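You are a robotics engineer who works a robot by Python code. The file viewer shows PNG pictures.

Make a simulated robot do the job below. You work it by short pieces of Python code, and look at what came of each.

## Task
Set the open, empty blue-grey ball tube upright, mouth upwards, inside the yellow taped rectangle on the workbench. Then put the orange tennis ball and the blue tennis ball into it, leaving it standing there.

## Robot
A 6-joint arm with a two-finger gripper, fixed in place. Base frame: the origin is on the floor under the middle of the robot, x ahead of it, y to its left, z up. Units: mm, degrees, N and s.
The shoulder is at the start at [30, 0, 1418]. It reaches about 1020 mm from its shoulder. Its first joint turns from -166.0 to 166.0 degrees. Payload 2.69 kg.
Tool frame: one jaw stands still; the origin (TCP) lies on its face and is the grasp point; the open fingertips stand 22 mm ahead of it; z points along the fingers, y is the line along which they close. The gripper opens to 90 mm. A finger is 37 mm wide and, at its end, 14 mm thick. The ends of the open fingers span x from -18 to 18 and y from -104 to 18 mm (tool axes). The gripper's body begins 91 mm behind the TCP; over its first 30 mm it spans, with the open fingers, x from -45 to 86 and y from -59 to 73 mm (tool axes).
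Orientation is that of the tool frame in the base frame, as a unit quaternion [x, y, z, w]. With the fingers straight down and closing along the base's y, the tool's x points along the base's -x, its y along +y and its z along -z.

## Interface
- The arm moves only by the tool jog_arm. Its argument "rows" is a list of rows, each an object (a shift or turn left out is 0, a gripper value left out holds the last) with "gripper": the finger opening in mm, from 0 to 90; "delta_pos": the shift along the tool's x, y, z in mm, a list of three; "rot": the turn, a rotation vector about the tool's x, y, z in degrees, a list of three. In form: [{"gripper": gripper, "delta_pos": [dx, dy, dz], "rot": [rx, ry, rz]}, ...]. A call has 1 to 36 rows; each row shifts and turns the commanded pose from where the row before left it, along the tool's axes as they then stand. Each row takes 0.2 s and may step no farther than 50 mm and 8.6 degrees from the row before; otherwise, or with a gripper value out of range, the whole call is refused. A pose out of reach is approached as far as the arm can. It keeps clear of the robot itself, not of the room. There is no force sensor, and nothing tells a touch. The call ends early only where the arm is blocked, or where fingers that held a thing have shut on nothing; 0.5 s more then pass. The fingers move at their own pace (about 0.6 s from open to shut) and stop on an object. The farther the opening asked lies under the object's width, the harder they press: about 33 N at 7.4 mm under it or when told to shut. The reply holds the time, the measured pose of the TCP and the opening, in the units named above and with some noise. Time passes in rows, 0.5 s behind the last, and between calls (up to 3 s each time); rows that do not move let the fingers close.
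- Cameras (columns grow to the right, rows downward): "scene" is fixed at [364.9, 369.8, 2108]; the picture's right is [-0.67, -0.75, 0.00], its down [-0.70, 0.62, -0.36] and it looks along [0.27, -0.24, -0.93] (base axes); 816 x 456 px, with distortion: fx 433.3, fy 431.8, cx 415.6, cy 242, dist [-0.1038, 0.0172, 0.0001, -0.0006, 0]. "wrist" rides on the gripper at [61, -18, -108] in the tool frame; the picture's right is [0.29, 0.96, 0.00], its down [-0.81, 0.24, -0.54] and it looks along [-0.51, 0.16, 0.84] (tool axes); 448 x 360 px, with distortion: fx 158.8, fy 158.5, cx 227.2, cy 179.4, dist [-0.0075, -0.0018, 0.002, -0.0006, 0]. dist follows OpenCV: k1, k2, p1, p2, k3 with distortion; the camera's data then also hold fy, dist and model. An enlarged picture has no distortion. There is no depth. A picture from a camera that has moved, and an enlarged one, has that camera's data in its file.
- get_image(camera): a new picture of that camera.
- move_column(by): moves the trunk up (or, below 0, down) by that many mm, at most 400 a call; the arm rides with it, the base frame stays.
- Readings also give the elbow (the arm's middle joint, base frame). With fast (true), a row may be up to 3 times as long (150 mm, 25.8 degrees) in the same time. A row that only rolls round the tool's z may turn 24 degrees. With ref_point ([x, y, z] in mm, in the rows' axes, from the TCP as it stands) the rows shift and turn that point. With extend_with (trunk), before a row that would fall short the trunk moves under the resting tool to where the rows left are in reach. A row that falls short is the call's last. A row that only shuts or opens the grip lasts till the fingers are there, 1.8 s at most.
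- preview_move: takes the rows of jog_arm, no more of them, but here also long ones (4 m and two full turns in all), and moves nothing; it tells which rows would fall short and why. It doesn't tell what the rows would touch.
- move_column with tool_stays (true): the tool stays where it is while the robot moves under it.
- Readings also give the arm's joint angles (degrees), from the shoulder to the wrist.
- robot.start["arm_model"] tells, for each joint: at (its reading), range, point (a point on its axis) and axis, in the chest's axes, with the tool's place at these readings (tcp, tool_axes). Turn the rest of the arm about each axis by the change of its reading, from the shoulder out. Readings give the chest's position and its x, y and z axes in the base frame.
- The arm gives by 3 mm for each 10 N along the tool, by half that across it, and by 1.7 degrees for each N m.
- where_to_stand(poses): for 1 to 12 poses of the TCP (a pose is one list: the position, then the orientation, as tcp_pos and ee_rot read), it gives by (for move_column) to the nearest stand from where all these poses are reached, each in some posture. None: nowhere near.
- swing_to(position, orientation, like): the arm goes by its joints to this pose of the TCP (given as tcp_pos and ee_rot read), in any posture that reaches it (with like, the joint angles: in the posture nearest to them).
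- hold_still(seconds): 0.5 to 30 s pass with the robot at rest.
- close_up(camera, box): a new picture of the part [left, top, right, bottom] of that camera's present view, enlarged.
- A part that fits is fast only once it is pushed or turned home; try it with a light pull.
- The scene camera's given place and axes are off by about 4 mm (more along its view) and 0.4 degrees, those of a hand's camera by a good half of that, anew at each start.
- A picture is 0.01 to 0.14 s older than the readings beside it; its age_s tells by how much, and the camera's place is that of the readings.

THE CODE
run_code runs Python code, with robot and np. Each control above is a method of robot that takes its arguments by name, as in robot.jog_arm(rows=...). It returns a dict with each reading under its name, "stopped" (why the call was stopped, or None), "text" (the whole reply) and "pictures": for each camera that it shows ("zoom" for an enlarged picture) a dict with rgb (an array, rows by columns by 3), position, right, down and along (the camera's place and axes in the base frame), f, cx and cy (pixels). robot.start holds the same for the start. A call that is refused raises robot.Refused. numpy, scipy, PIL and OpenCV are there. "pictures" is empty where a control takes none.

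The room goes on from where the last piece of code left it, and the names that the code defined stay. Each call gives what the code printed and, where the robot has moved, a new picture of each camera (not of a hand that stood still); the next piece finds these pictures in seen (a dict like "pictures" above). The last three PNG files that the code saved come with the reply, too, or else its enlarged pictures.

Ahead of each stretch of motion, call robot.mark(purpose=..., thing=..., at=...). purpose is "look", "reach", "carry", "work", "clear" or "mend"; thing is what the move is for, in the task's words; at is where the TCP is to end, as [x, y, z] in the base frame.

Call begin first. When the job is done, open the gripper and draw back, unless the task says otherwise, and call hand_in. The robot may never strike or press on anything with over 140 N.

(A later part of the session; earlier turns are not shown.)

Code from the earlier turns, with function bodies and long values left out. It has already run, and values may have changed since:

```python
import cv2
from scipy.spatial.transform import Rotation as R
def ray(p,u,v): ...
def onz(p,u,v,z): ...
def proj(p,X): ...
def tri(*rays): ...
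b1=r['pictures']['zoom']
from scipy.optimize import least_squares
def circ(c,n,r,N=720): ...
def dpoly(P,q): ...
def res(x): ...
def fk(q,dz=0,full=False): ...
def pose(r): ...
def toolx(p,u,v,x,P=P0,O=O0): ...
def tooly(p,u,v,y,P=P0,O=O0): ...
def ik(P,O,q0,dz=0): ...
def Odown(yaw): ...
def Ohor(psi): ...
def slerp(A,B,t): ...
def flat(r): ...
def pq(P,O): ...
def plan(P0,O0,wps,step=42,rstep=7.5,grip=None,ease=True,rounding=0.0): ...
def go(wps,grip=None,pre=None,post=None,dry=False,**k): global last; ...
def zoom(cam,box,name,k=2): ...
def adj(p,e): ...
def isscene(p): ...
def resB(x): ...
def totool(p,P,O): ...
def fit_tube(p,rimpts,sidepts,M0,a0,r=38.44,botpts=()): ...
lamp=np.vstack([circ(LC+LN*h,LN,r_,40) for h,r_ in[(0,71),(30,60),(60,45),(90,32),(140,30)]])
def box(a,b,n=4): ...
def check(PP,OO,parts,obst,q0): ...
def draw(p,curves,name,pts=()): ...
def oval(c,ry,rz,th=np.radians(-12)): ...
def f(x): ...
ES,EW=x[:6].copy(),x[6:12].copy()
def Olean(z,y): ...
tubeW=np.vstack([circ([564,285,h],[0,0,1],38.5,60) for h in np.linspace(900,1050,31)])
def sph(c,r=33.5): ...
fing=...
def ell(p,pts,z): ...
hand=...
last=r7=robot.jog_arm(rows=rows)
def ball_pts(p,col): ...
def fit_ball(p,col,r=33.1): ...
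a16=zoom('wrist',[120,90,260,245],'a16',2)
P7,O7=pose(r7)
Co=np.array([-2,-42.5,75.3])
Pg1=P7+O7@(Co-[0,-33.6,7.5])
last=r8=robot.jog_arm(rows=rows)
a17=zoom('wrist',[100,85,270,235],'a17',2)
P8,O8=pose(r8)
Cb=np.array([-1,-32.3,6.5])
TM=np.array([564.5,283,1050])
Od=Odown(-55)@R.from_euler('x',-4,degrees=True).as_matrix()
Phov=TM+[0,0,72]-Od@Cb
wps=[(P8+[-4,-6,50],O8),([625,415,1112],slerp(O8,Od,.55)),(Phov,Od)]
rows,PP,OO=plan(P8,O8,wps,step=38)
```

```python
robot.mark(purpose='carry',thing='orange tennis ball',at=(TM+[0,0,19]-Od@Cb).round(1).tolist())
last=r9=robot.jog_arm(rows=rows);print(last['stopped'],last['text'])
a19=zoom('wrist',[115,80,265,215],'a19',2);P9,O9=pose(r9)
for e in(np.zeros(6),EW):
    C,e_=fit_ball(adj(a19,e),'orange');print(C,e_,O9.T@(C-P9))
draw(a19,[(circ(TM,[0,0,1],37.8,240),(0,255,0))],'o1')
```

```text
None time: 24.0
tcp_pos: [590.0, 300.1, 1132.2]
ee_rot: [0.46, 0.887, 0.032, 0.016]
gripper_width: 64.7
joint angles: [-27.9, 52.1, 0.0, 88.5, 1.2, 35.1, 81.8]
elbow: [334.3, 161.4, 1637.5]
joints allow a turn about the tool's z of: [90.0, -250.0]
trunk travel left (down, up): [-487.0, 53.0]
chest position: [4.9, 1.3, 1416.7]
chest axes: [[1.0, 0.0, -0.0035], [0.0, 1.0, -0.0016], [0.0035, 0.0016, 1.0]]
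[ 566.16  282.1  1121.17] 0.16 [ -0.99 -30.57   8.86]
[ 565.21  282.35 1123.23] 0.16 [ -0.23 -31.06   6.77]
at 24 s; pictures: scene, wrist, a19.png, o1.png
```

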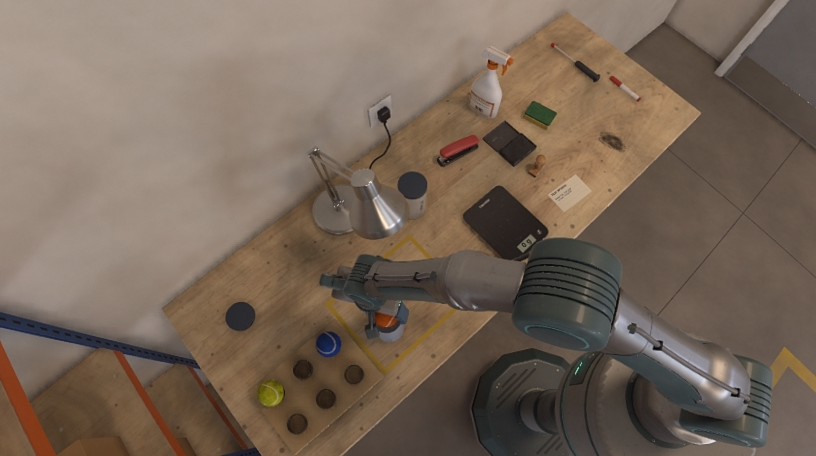

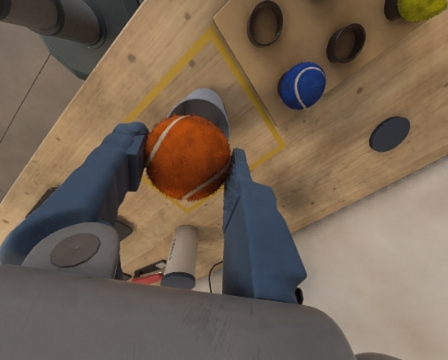

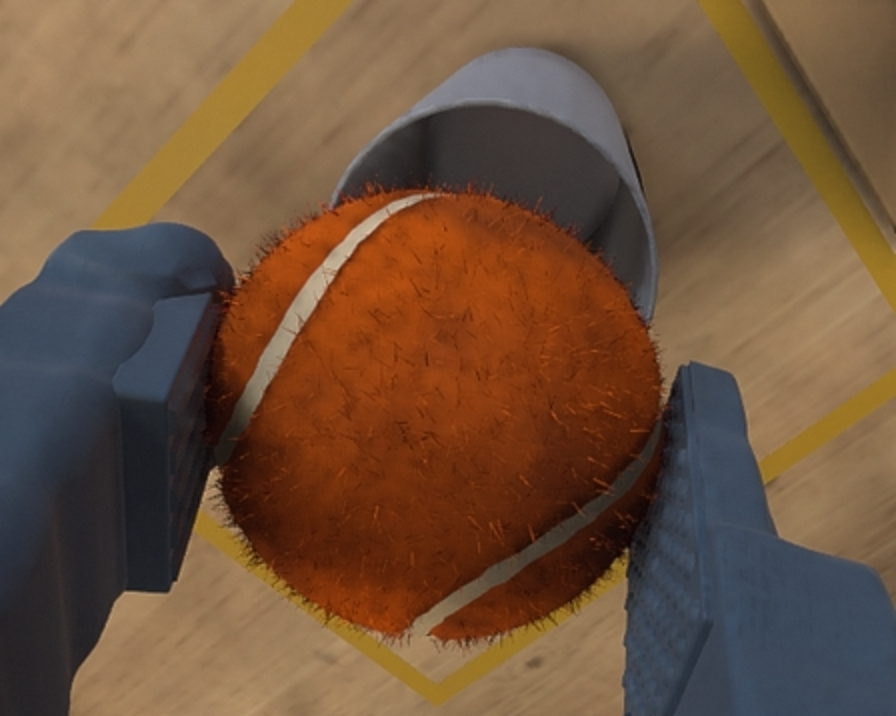

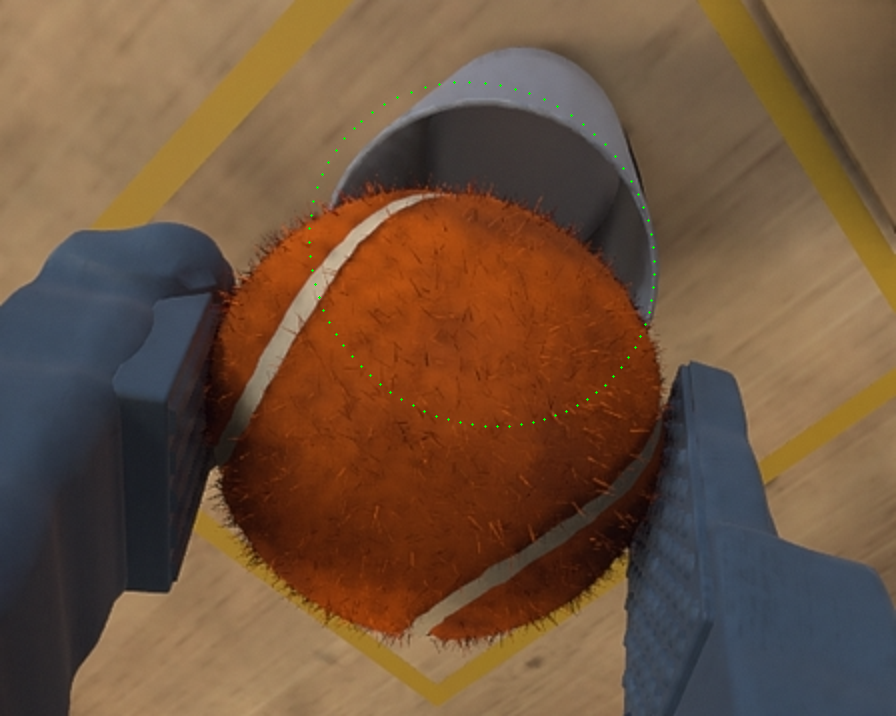

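```python
def ovalW(c,rx=36.8,ry=38.7):
    t=np.linspace(0,2*np.pi,300);return np.array(c)+np.stack([rx*np.cos(t),ry*np.sin(t),0*t],1)
def fit_mouth(p,pts,z,rx=36.8,ry=38.7):
    g=least_squares(lambda x:[dpoly(proj(p,ovalW([*x,z],rx,ry)),np.array(q)) for q in pts],TM[:2]+[3,0]);return g.x,round(float(np.sqrt(np.mean(g.fun**2))),2)
mp=[(330,202),(345,170),(372,139),(410,113),(450,101),(490,99),(530,106),(575,128),(610,160),(637,198),(654,240),(660,280),(655,312)]
bp=[(470,62),(495,50),(525,47),(558,54),(590,76),(610,102)]
for e in(np.zeros(6),EW):
    p=adj(a19,e);print('ball',fit_ball(p,'orange')[0])
    for z in(1047,1050,1053): print(z,fit_mouth(p,mp,z),fit_mouth(p,bp,z-148,38.3,38.3))
    print('blue',fit_ball(adj(zoom('wrist',[255,45,350,125],'a20',2),e),'blue',32.3))
a21=zoom('scene',[362,297,414,349],'a21',2)
```

```text
ball [ 566.16  282.1  1121.17]
1047 (array([567.26, 281.44]), 2.19) (array([568.28, 282.37]), 0.72)
1050 (array([567.17, 281.64]), 1.83) (array([568.23, 282.54]), 0.84)
1053 (array([567.07, 281.84]), 2.16) (array([568.17, 282.7 ]), 0.96)
blue (array([632.93, 434.87, 956.45]), 0.13)
ball [ 565.21  282.35 1123.23]
1047 (array([566.79, 281.47]), 2.78) (array([568.57, 282.28]), 0.66)
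1050 (array([566.68, 281.68]), 2.05) (array([568.5 , 282.44]), 0.77)
1053 (array([566.57, 281.88]), 1.87) (array([568.43, 282.61]), 0.88)
blue (array([635.05, 433.84, 958.96]), 0.12)
at 24 s; pictures: a20.png, a21.png
```

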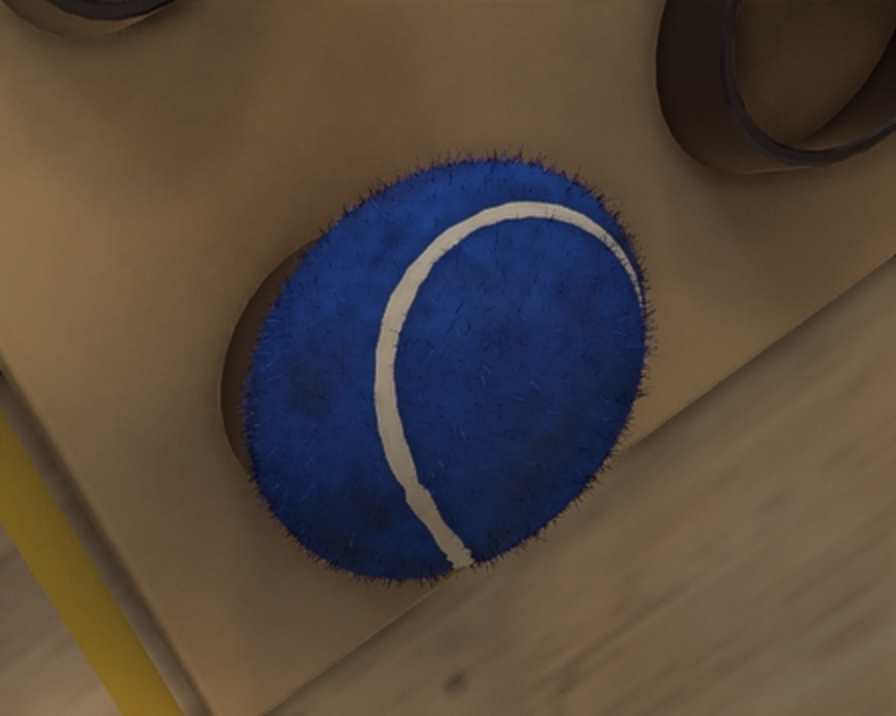

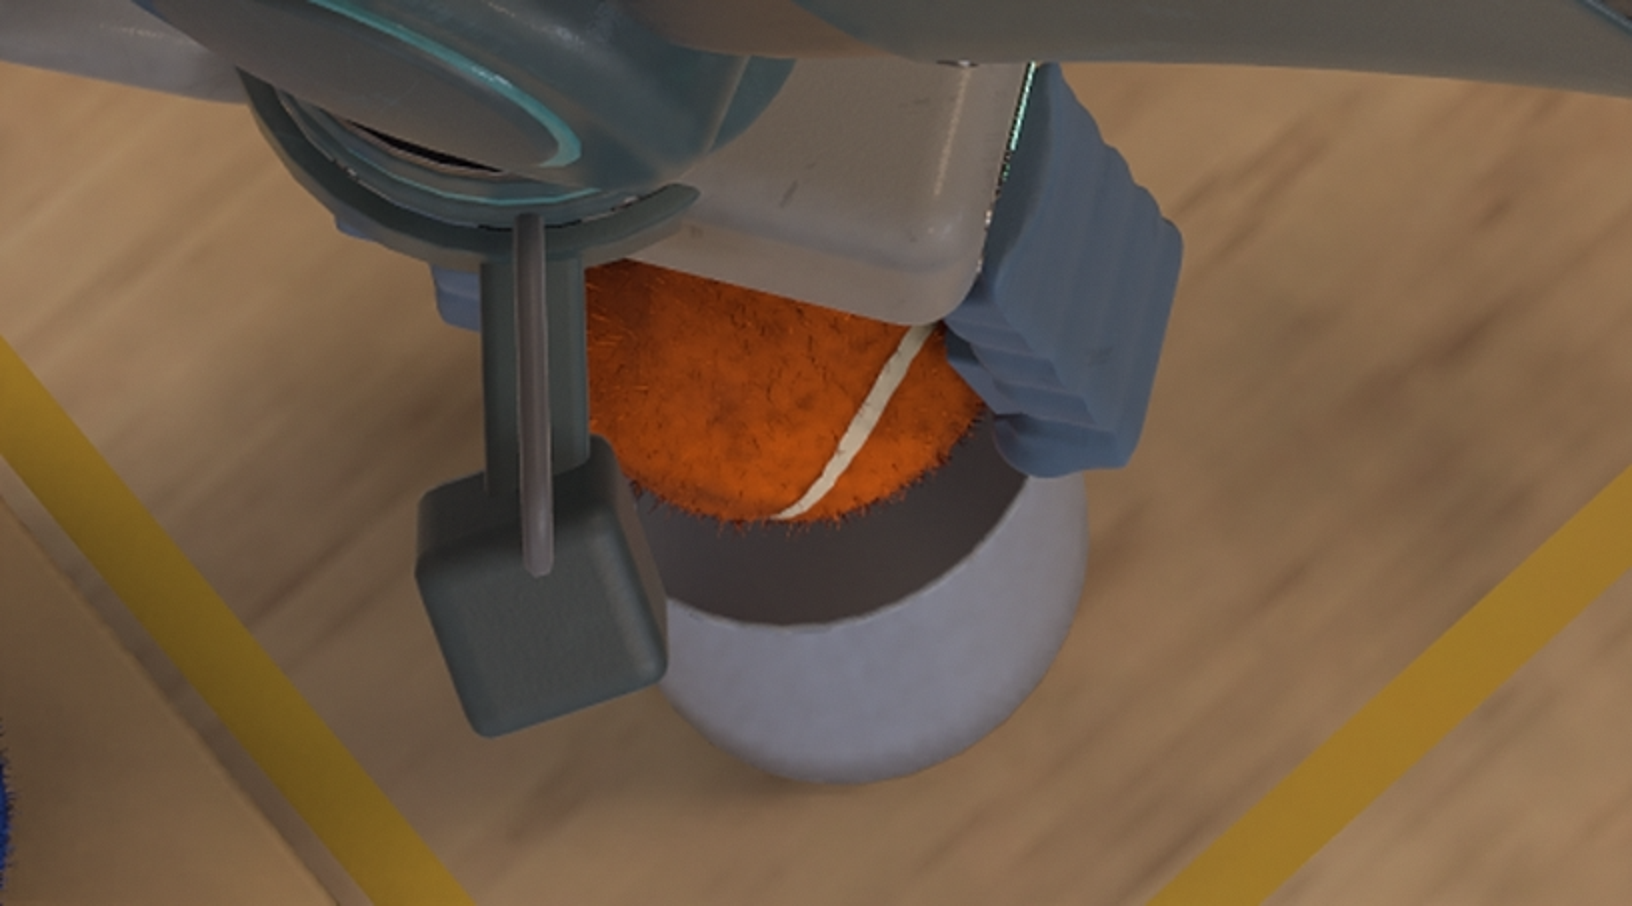

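```python
TM=np.array([567,281.7,1050.5])
Pd1=np.array([P9[0]+1.9,P9[1],1077])
robot.mark(purpose='carry',thing='orange tennis ball',at=Pd1.round(1).tolist())
r10=go([(Pd1,O9)],step=22)
a22=zoom('wrist',[115,80,265,215],'a22',2);P10,O10=pose(r10)
print(fit_ball(a22,'orange'))
draw(a22,[(ovalW(TM),(0,255,0))],'o1')
a23=zoom('scene',[362,297,414,349],'a23',1)
```

```text
4 rows; None
time: 25.1
tcp_pos: [593.8, 300.0, 1076.9]
ee_rot: [0.46, 0.887, 0.032, 0.016]
gripper_width: 64.7
joint angles: [-27.7, 58.1, 0.0, 86.4, 1.3, 31.1, 81.4]
elbow: [354.4, 169.9, 1597.9]
joints allow a turn about the tool's z of: [90.0, -250.0]
trunk travel left (down, up): [-487.0, 53.0]
chest position: [5.2, 1.5, 1416.7]
chest axes: [[1.0, 0.0, -0.0038], [0.0, 1.0, -0.0018], [0.0038, 0.0018, 1.0]]
(array([ 569.03,  281.3 , 1065.98]), 0.25)
at 25 s; pictures: scene, wrist, a22.png, o1.png, a23.png
```

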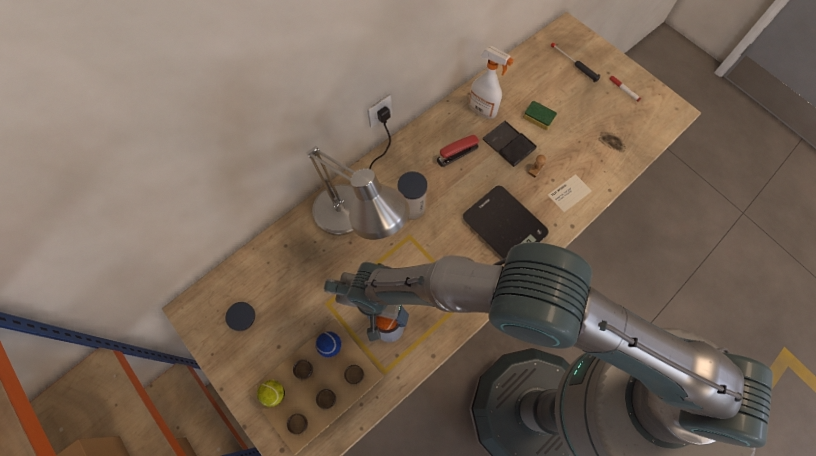

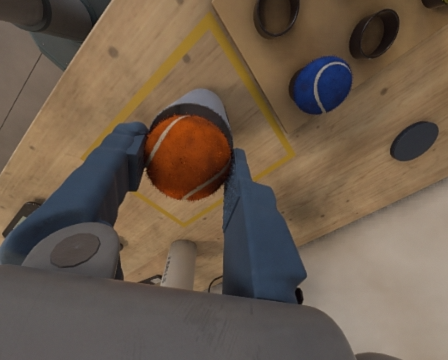

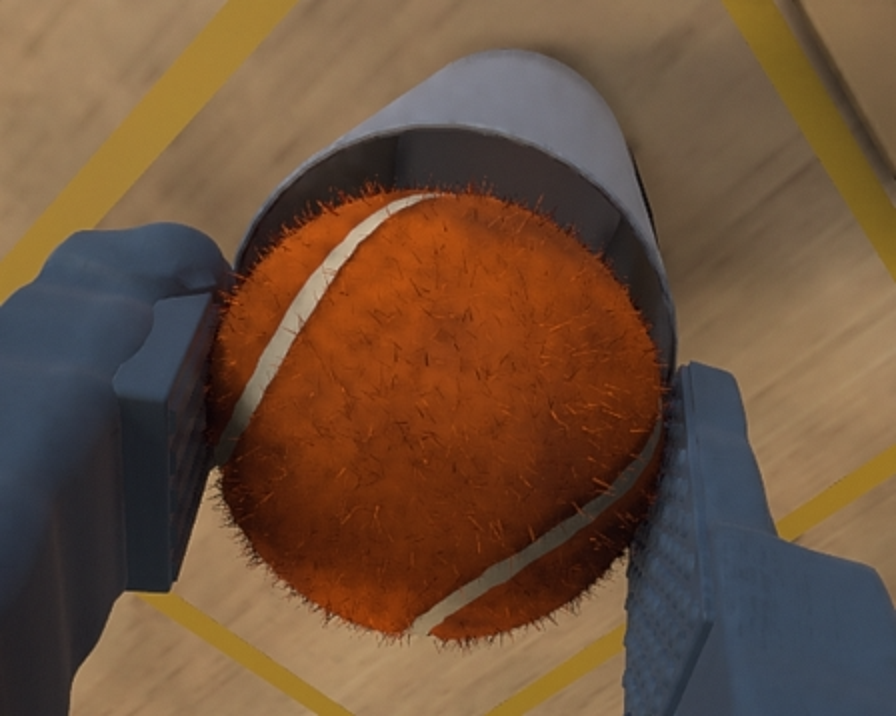

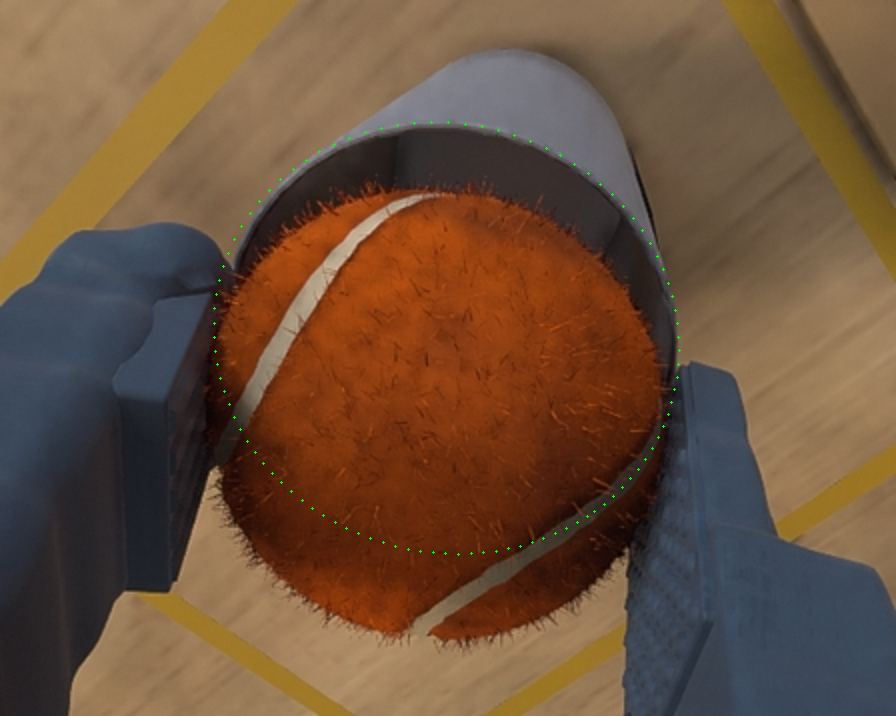

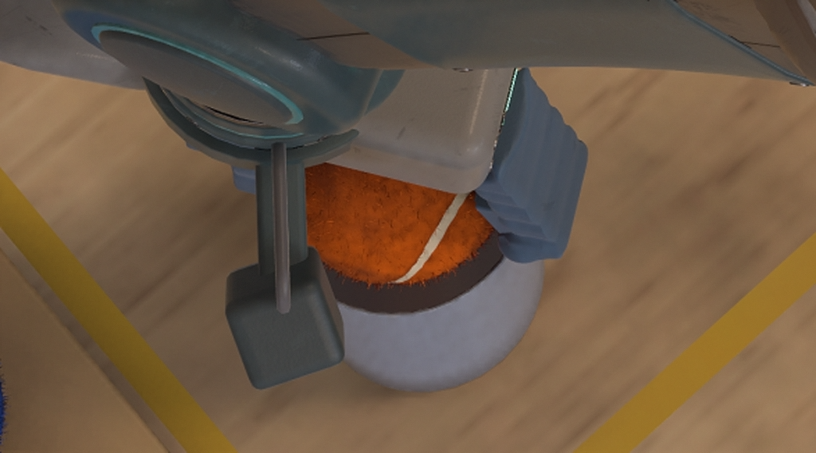

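```python
robot.mark(purpose='clear',thing='orange tennis ball',at=P10.round(1).tolist())
last=r11=robot.jog_arm(rows=[{'gripper':80},{}]);print(last['stopped'],last['text'])
a24=zoom('wrist',[115,80,265,215],'a24',2)
a25=zoom('scene',[362,297,414,349],'a25',1)
```

```text
None time: 26.1
tcp_pos: [593.5, 299.5, 1077.4]
ee_rot: [0.46, 0.887, 0.032, 0.016]
gripper_width: 79.5
joint angles: [-27.7, 58.1, 0.0, 86.4, 1.3, 31.2, 81.5]
elbow: [354.4, 169.9, 1597.9]
joints allow a turn about the tool's z of: [90.0, -250.0]
trunk travel left (down, up): [-487.0, 53.0]
chest position: [5.0, 1.4, 1416.7]
chest axes: [[1.0, 0.0, -0.0036], [0.0, 1.0, -0.0017], [0.0036, 0.0017, 1.0]]
at 26 s; pictures: scene, wrist, a24.png, a25.png
```

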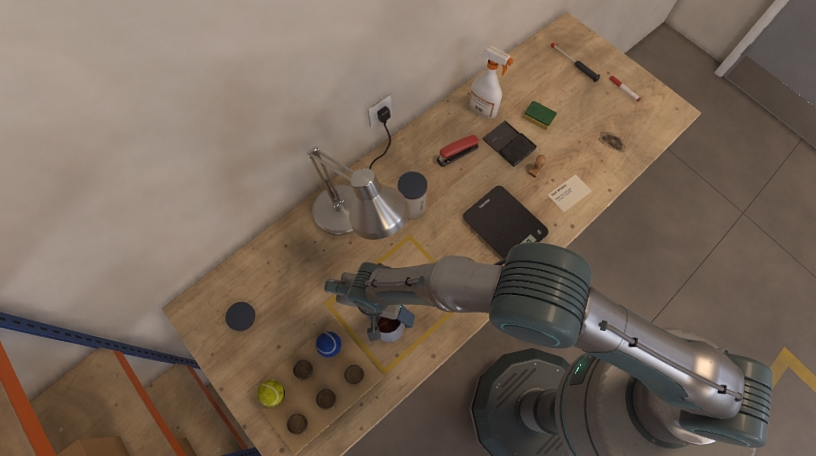

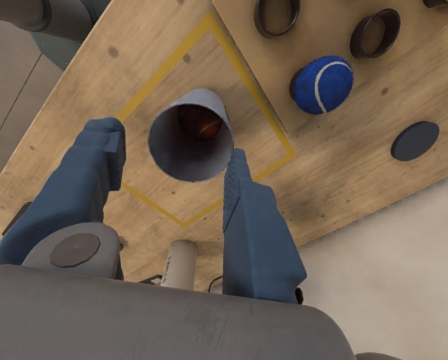

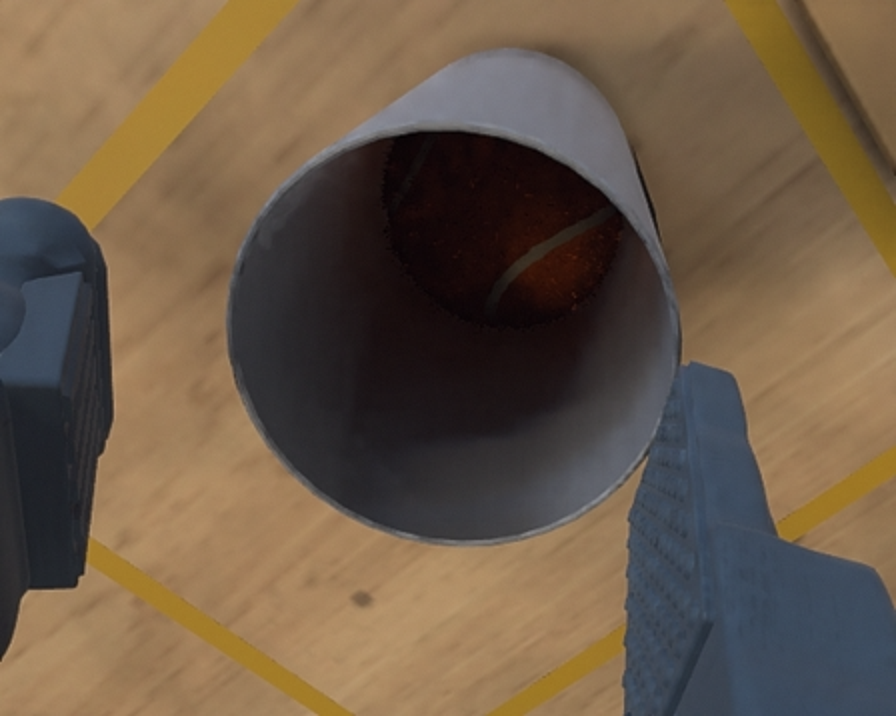

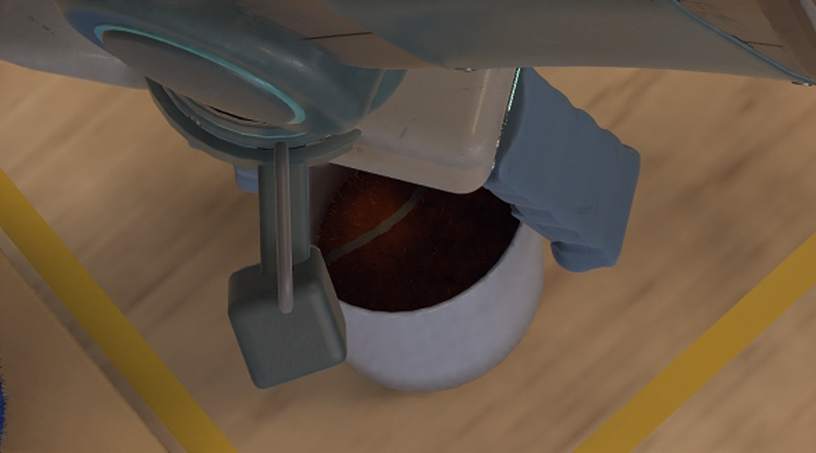

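```python
P11,O11=pose(r11)
mp2=[(226,325),(240,248),(285,183),(350,140),(430,125),(510,133),(580,168),(640,230),(672,290),(682,345),(650,450),(590,510),(520,540),(460,547),(390,535),(320,497),(265,440),(235,380)]
for z in(1048,1050,1052): print(ell(a24,mp2,z))
a20=zoom('wrist',[275,40,370,130],'a20',2);print(fit_ball(a20,'blue',32.3),fit_ball(a16,'blue',32.3))
BB=np.array([632,433.5,955])
Ob=Odown(-55)@R.from_euler('x',-12,degrees=True).as_matrix()
Pb=BB-Ob@[0,-39,7.5]
wps=[(P11+[6,18,22],slerp(O11,Ob,.1)),([635,408,1088],slerp(O11,Ob,.7)),(Pb-Ob[:,2]*60,Ob)]
rows,PP,OO=plan(P11,O11,wps,step=36)
check(PP,OO,{'hand':hand,'fing':fing},{'lamp':lamp,'tube':tubeW+[3,-3,0],'blue':sph(BB)},last['joint angles'])
check([Pb],[Ob],{'hand':hand,'fing':fing},{'lamp':lamp,'tube':tubeW+[3,-3,0],'blue':sph(BB)},last['joint angles'])
print(robot.preview_move(rows=rows+plan(PP[-1],OO[-1],[(Pb,Ob)])[0])['text'])
```

```text
((567.5546875, 281.4652099609375), (73.99412536621094, 76.4776382446289), 179.359130859375)
((567.1160278320312, 282.2239990234375), (72.90672302246094, 75.35382080078125), 179.35963439941406)
((566.6773071289062, 282.9827575683594), (71.81937408447266, 74.22996520996094), 179.35899353027344)
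(array([632.78, 434.46, 956.08]), 0.12) (array([631.32, 433.49, 954.47]), 0.32)
[ 594.  300. 1077.] [-28.  59.  85.   1.  32.  82.] True 0.0 | hand: z264 lamp75 tube114 blue203 | fing: z156 lamp126 tube6 blue119 | fore-lamp 82
[ 597.  311. 1096.] [-29.  58.  84.   1.  34.  82.] True 0.0 | hand: z282 lamp77 tube132 blue218 | fing: z174 lamp122 tube24 blue123 | fore-lamp 97
[ 607.  339. 1099.] [-30.  59.  80.   1.  35.  84.] True 0.0 | hand: z283 lamp92 tube133 blue212 | fing: z175 lamp136 tube26 blue109 | fore-lamp 111
[ 621.  374. 1095.] [-32.  62.  73.   1.  37.  87.] True 0.0 | hand: z277 lamp114 tube127 blue202 | fing: z168 lamp159 tube19 blue92 | fore-lamp 127
[ 634.  405. 1089.] [-34.  66.  67.   0.  38.  88.] True 0.0 | hand: z269 lamp136 tube120 blue192 | fing: z159 lamp181 tube13 blue79 | fore-lamp 143
[ 643.  427. 1071.] [-35.  70.  61.   0.  38.  90.] True 0.0 | hand: z250 lamp152 tube107 blue171 | fing: z139 lamp203 tube31 blue62 | fore-lamp 150
[ 649.  442. 1044.] [-36.  74.  56.  -0.  38.  91.] True 0.0 | hand: z222 lamp161 tube89 blue141 | fing: z111 lamp224 tube45 blue38 | fore-lamp 153
[ 652.  447. 1029.] [-36.  77.  53.  -0.  38.  91.] True 0.0 | hand: z206 lamp164 tube81 blue125 | fing: z95 lamp235 tube51 blue27 | fore-lamp 153
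[662. 454. 970.] [-36.  87.  40.  -0.  41.  91.] True 0.0 | hand: z147 lamp164 tube68 blue66 | fing: z36 lamp272 tube60 blue7 | fore-lamp 147
every row is in reach
at 26 s; pictures: scene, wrist, a20.png
```

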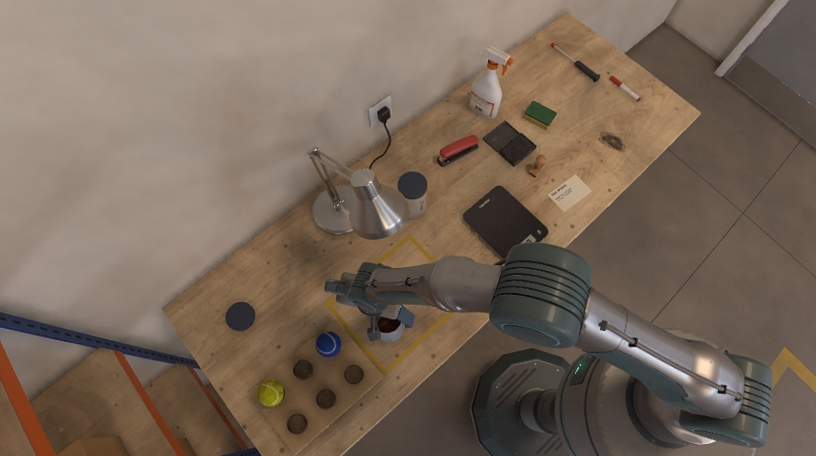

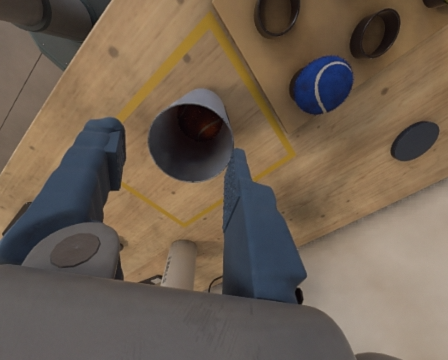

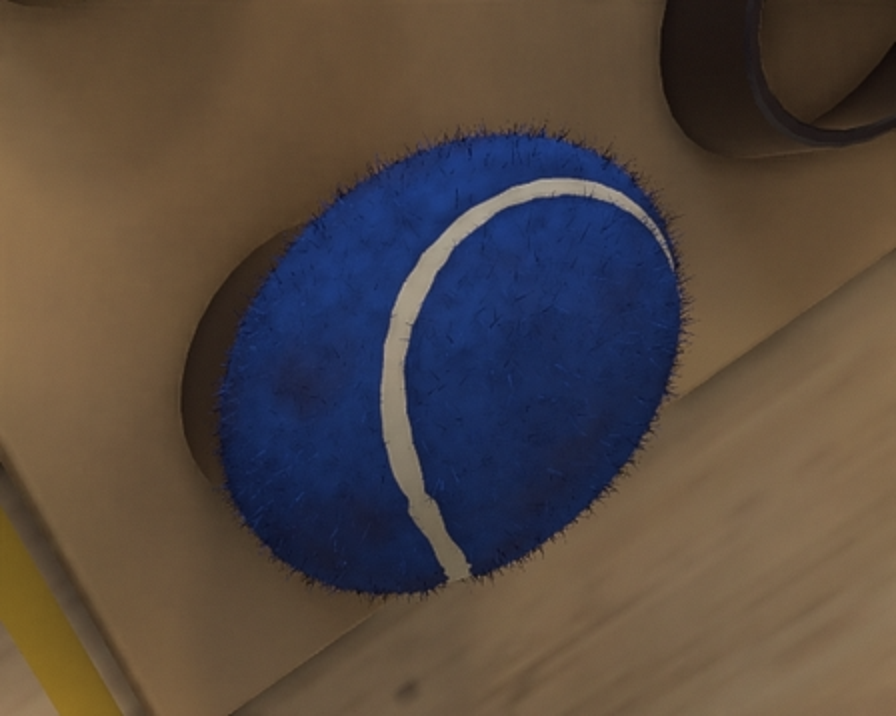

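```python
BB=np.array([632,434,955.3]);Pb=BB-Ob@[0,-37.5,13]
wps=[(P11+[6,18,22],slerp(O11,Ob,.1)),([636,410,1093],slerp(O11,Ob,.7)),(Pb-Ob[:,2]*58+Ob[:,1]*2,Ob),(Pb,Ob)]
robot.mark(purpose='reach',thing='blue tennis ball',at=(BB-Ob@[0,-33,7.5]).round(1).tolist())
r12=go(wps,step=34,grip=80);P12,O12=pose(r12)
a26=zoom('wrist',[100,80,265,225],'a26',2)
C,e_=fit_ball(a26,'blue',32.3);print(C,e_,O12.T@(C-P12))
```

```text
9 rows; None
time: 28.3
tcp_pos: [659.1, 453.3, 975.5]
ee_rot: [0.458, 0.883, 0.091, 0.048]
gripper_width: 79.5
joint angles: [-35.9, 84.2, 0.0, 45.2, -0.5, 38.4, 91.1]
elbow: [359.4, 238.3, 1419.8]
joints allow a turn about the tool's z of: [80.0, -260.0]
trunk travel left (down, up): [-487.0, 53.0]
chest position: [5.6, 3.2, 1416.8]
chest axes: [[1.0, 0.0, -0.0039], [0.0, 1.0, -0.0025], [0.0039, 0.0025, 1.0]]
[632.   434.93 955.82] 0.18 [  0.62 -36.07  12.56]
at 28 s; pictures: scene, wrist, a26.png
```

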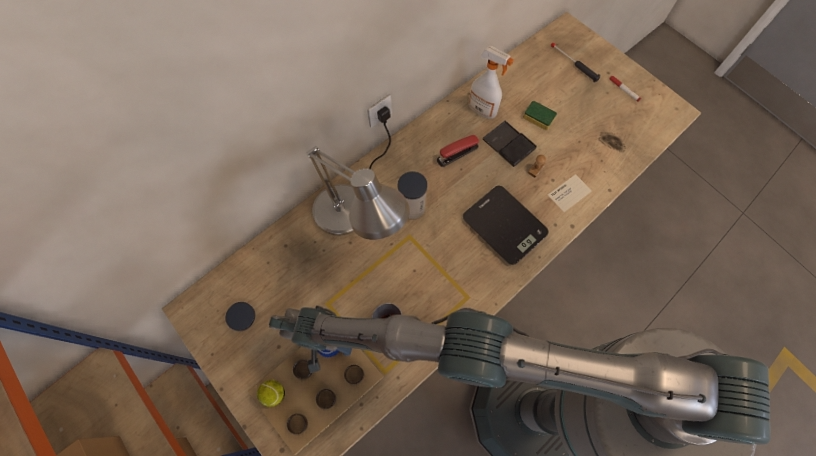

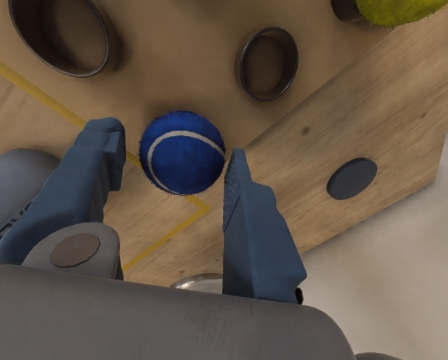

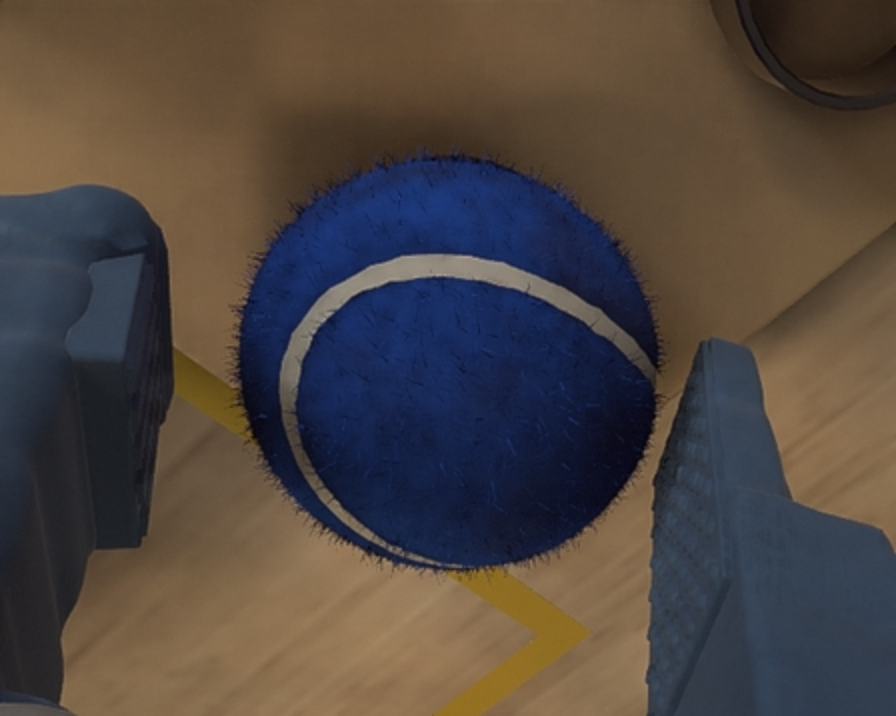

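```python
last=r13=robot.jog_arm(rows=[{'delta_pos':[0.8,-3.8,5.2],'gripper':72},{'gripper':59},{}]);print(last['stopped'],last['text'])
P13,O13=pose(r13)
a27=zoom('wrist',[100,80,265,225],'a27',2)
C,e_=fit_ball(a27,'blue',32.3);Cb2=O13.T@(C-P13);print(C,e_,Cb2)
TM=np.array([567.4,281.8,1049])
Cb2=np.array([Cb2[0],-31.6,7.5])
Pd2=TM-Od@Cb2;Pd2[2]=1076;print(Pd2)
wps=[(P13+[-2,-3,50],slerp(O13,Od,.1)),([634,395,1112],slerp(O13,Od,.65)),([604,325,1122],slerp(O13,Od,.95)),(Pd2+[0,0,32],Od)]
rows,PP,OO=plan(P13,O13,wps,step=35)
check(PP,OO,{'hand':hand,'ball':np.vstack([sph(Cb2),fing])},{'lamp':lamp,'tube':tubeW+[3,-3,0]},last['joint angles'])
```

```text
None time: 29.5
tcp_pos: [657.5, 451.9, 967.7]
ee_rot: [0.458, 0.883, 0.093, 0.05]
gripper_width: 65.0
joint angles: [-35.9, 84.3, 0.0, 46.3, -0.4, 37.0, 91.1]
elbow: [359.4, 238.3, 1419.8]
joints allow a turn about the tool's z of: [80.0, -260.0]
trunk travel left (down, up): [-487.0, 53.0]
chest position: [5.4, 3.0, 1416.8]
chest axes: [[1.0, -0.0001, -0.0038], [0.0001, 1.0, -0.0023], [0.0038, 0.0023, 1.0]]
[633.76 435.46 956.31] 0.23 [  0.26 -30.62   5.07]
[ 592.94  299.37 1076.  ]
[658. 452. 968.] [-36.  86.  43.  -1.  39.  91.] True 0.0 | hand: z144 lamp163 tube63 | ball: z21 lamp273 tube56 | fore-lamp 148
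[657. 451. 987.] [-36.  84.  45.  -0.  39.  91.] True 0.0 | hand: z165 lamp165 tube67 | ball: z41 lamp260 tube56 | fore-lamp 149
[ 655.  448. 1021.] [-36.  79.  49.  -0.  40.  91.] True 0.0 | hand: z199 lamp165 tube79 | ball: z75 lamp240 tube52 | fore-lamp 152
[ 651.  438. 1057.] [-35.  74.  54.  -0.  42.  90.] True 0.0 | hand: z237 lamp159 tube102 | ball: z112 lamp216 tube41 | fore-lamp 154
[ 644.  419. 1091.] [-34.  68.  60.   0.  43.  89.] True 0.0 | hand: z273 lamp146 tube127 | ball: z146 lamp190 tube25 | fore-lamp 153
[ 635.  397. 1111.] [-33.  64.  66.   0.  43.  88.] True 0.0 | hand: z295 lamp131 tube145 | ball: z167 lamp168 tube36 | fore-lamp 148
[ 623.  369. 1118.] [-32.  61.  72.   0.  41.  86.] True 0.0 | hand: z303 lamp112 tube153 | ball: z175 lamp147 tube35 | fore-lamp 135
[ 608.  334. 1122.] [-30.  57.  79.   1.  39.  84.] True 0.0 | hand: z308 lamp93 tube158 | ball: z179 lamp125 tube29 | fore-lamp 119
[ 598.  311. 1116.] [-29.  56.  84.   1.  36.  83.] True 0.0 | hand: z303 lamp80 tube153 | ball: z174 lamp114 tube30 | fore-lamp 107
[ 593.  299. 1108.] [-28.  56.  86.   1.  34.  82.] True 0.0 | hand: z295 lamp74 tube145 | ball: z165 lamp111 tube28 | fore-lamp 99
at 29 s; pictures: scene, wrist, a27.png
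```

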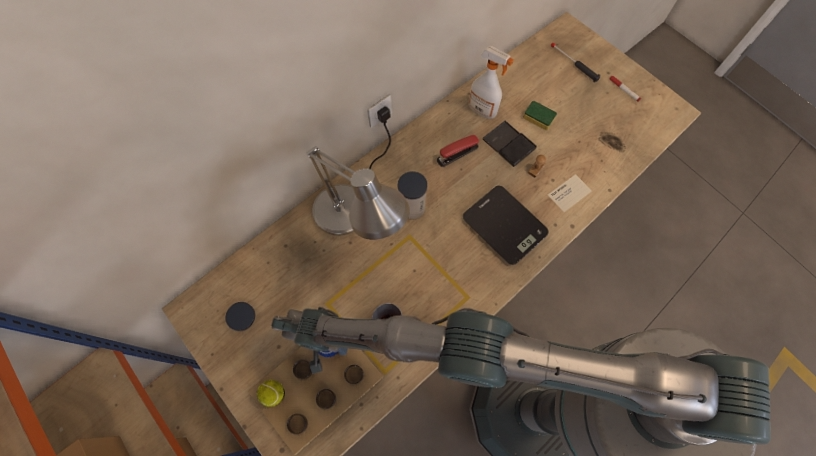

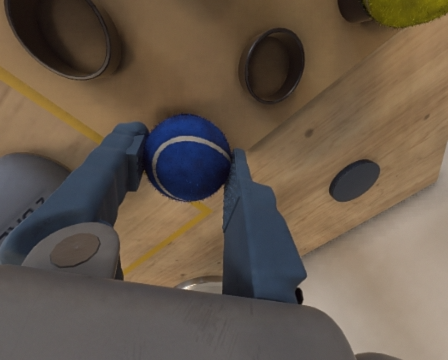

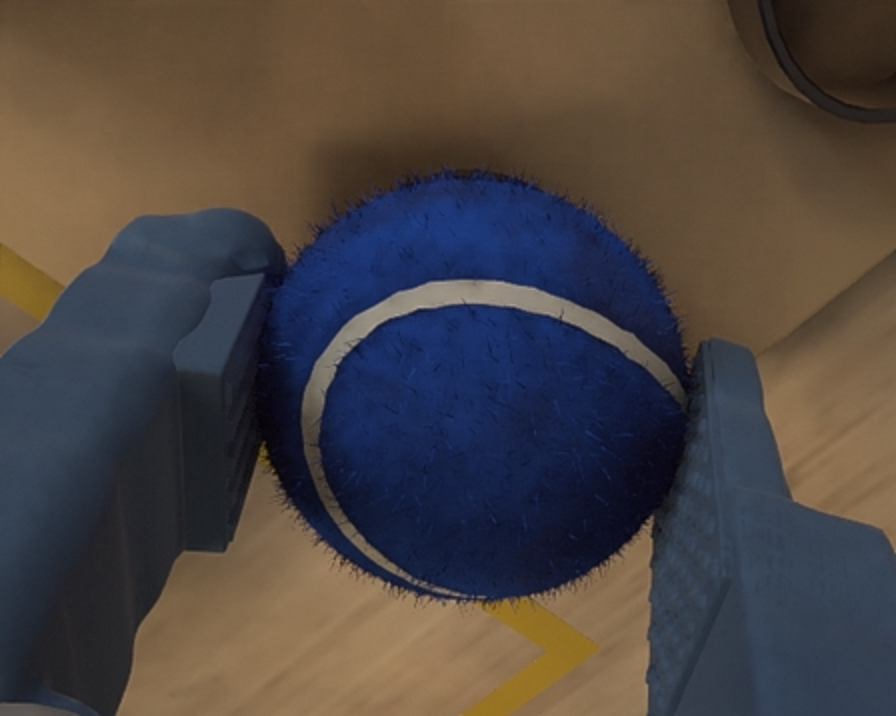

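```python
Pd2=np.array([593.5,299.6,1077.])
robot.mark(purpose='carry',thing='blue tennis ball',at=Pd2.tolist())
wps=[(P13+[-2,-3,50],slerp(O13,Od,.1)),([634,395,1112],slerp(O13,Od,.65)),([604,325,1122],slerp(O13,Od,.95)),(Pd2+[0,0,30],Od),(Pd2,Od)]
r14=go(wps,step=32);P14,O14=pose(r14)
a28=zoom('wrist',[115,80,265,215],'a28',2)
print(fit_ball(a28,'blue',32.8))
a29=zoom('scene',[362,297,414,349],'a29',1)
```

```text
11 rows; None
time: 32.1
tcp_pos: [591.1, 300.7, 1078.2]
ee_rot: [0.463, 0.885, 0.031, 0.019]
gripper_width: 65.0
joint angles: [-28.1, 58.0, 0.0, 86.2, 0.5, 31.5, 82.8]
elbow: [351.3, 170.6, 1597.9]
joints allow a turn about the tool's z of: [90.0, -250.0]
trunk travel left (down, up): [-487.0, 53.0]
chest position: [5.4, 2.0, 1417.0]
chest axes: [[1.0, -0.0001, -0.0035], [0.0, 1.0, -0.0017], [0.0035, 0.0017, 1.0]]
(array([ 566.63,  283.06, 1069.02]), 0.32)
at 32 s; pictures: scene, wrist, a28.png, a29.png
```

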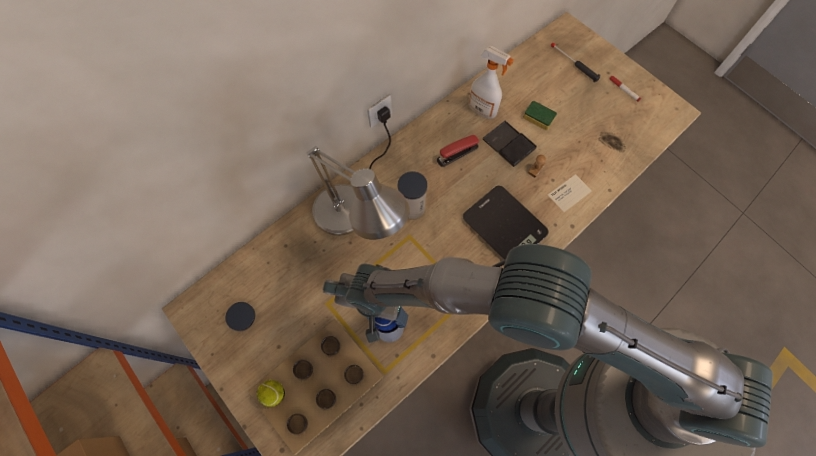

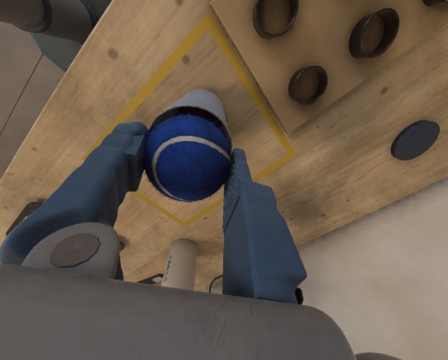

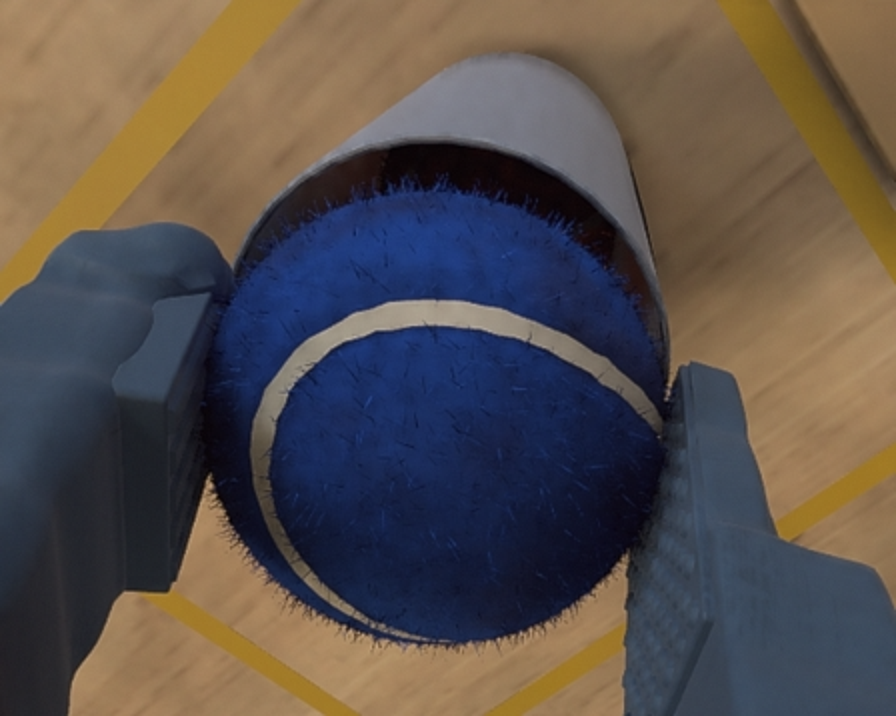

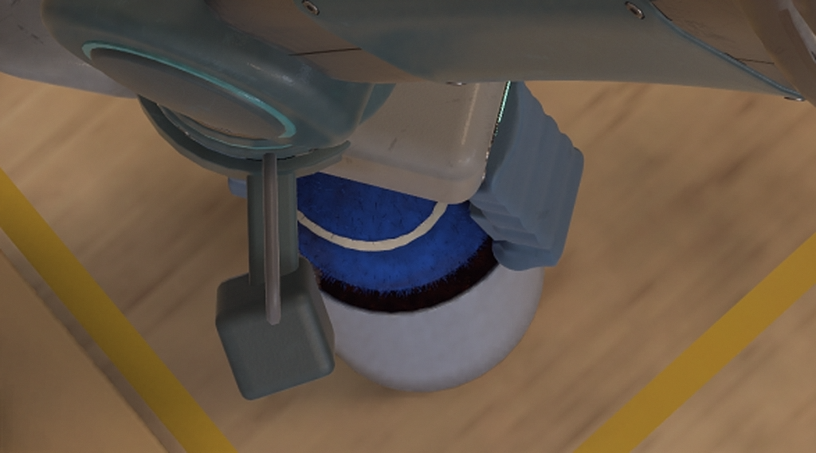

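```python
robot.mark(purpose='clear',thing='blue tennis ball',at=Pd2.tolist())
last=r15=robot.jog_arm(rows=[{'delta_pos':[-1.7,0,1.6]},{'gripper':80},{}]);print(last['stopped'],last['text'])
a30=zoom('wrist',[115,80,265,215],'a30',2)
```

```text
None time: 33.1
tcp_pos: [595.0, 299.4, 1076.9]
ee_rot: [0.463, 0.886, 0.032, 0.014]
gripper_width: 79.5
joint angles: [-27.7, 58.3, 0.0, 85.9, 1.4, 31.8, 81.7]
elbow: [353.4, 169.3, 1598.4]
joints allow a turn about the tool's z of: [90.0, -250.0]
trunk travel left (down, up): [-487.0, 53.0]
chest position: [5.5, 2.0, 1417.0]
chest axes: [[1.0, 0.0, -0.0036], [0.0, 1.0, -0.0017], [0.0036, 0.0017, 1.0]]
at 33 s; pictures: scene, wrist, a30.png
```

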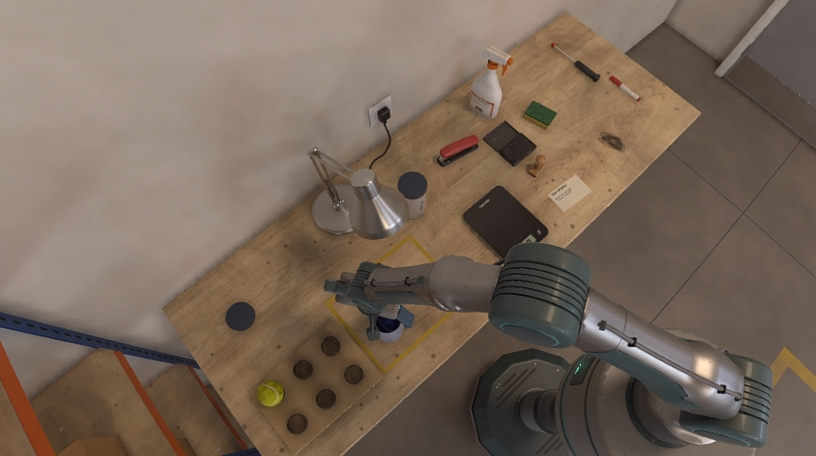

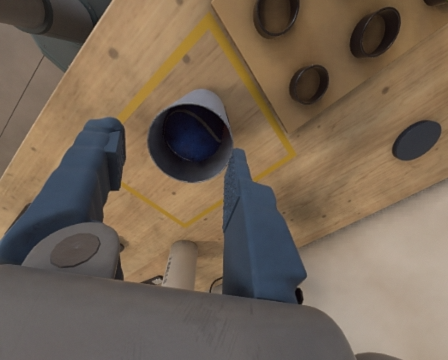

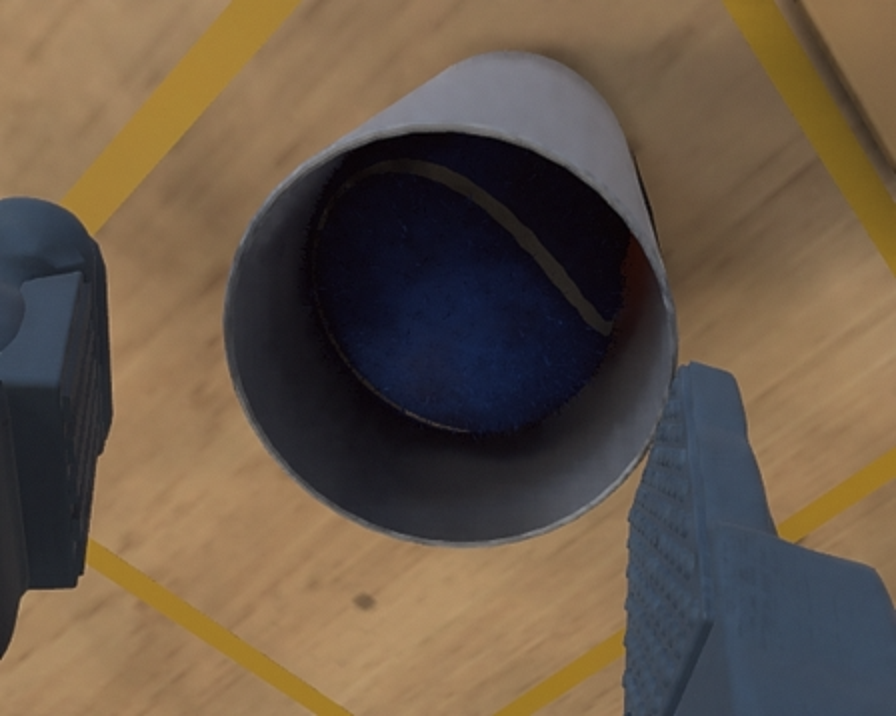

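```python
P15,O15=pose(r15)
robot.mark(purpose='clear',thing='blue-grey ball tube',at=[505,225,1210])
r16=go([(P15+[-4,-3,35],O15),([505,225,1210],O15)],grip=90)
f1=zoom('scene',[290,130,520,390],'f1',1)
f2=zoom('scene',[362,297,414,349],'f2',1)
f3=zoom('wrist',[130,30,330,200],'f3',2)
```

```text
6 rows; None
time: 34.8
tcp_pos: [501.8, 225.3, 1208.8]
ee_rot: [0.463, 0.885, 0.034, 0.015]
gripper_width: 89.7
joint angles: [-25.1, 33.5, 0.0, 111.9, 1.7, 30.4, 78.8]
elbow: [261.8, 109.5, 1734.5]
joints allow a turn about the tool's z of: [90.0, -250.0]
trunk travel left (down, up): [-487.0, 53.0]
chest position: [4.2, 2.3, 1418.1]
chest axes: [[1.0, 0.0, -0.0027], [0.0, 1.0, -0.001], [0.0027, 0.001, 1.0]]
at 35 s; pictures: scene, wrist, f1.png, f2.png, f3.png
```

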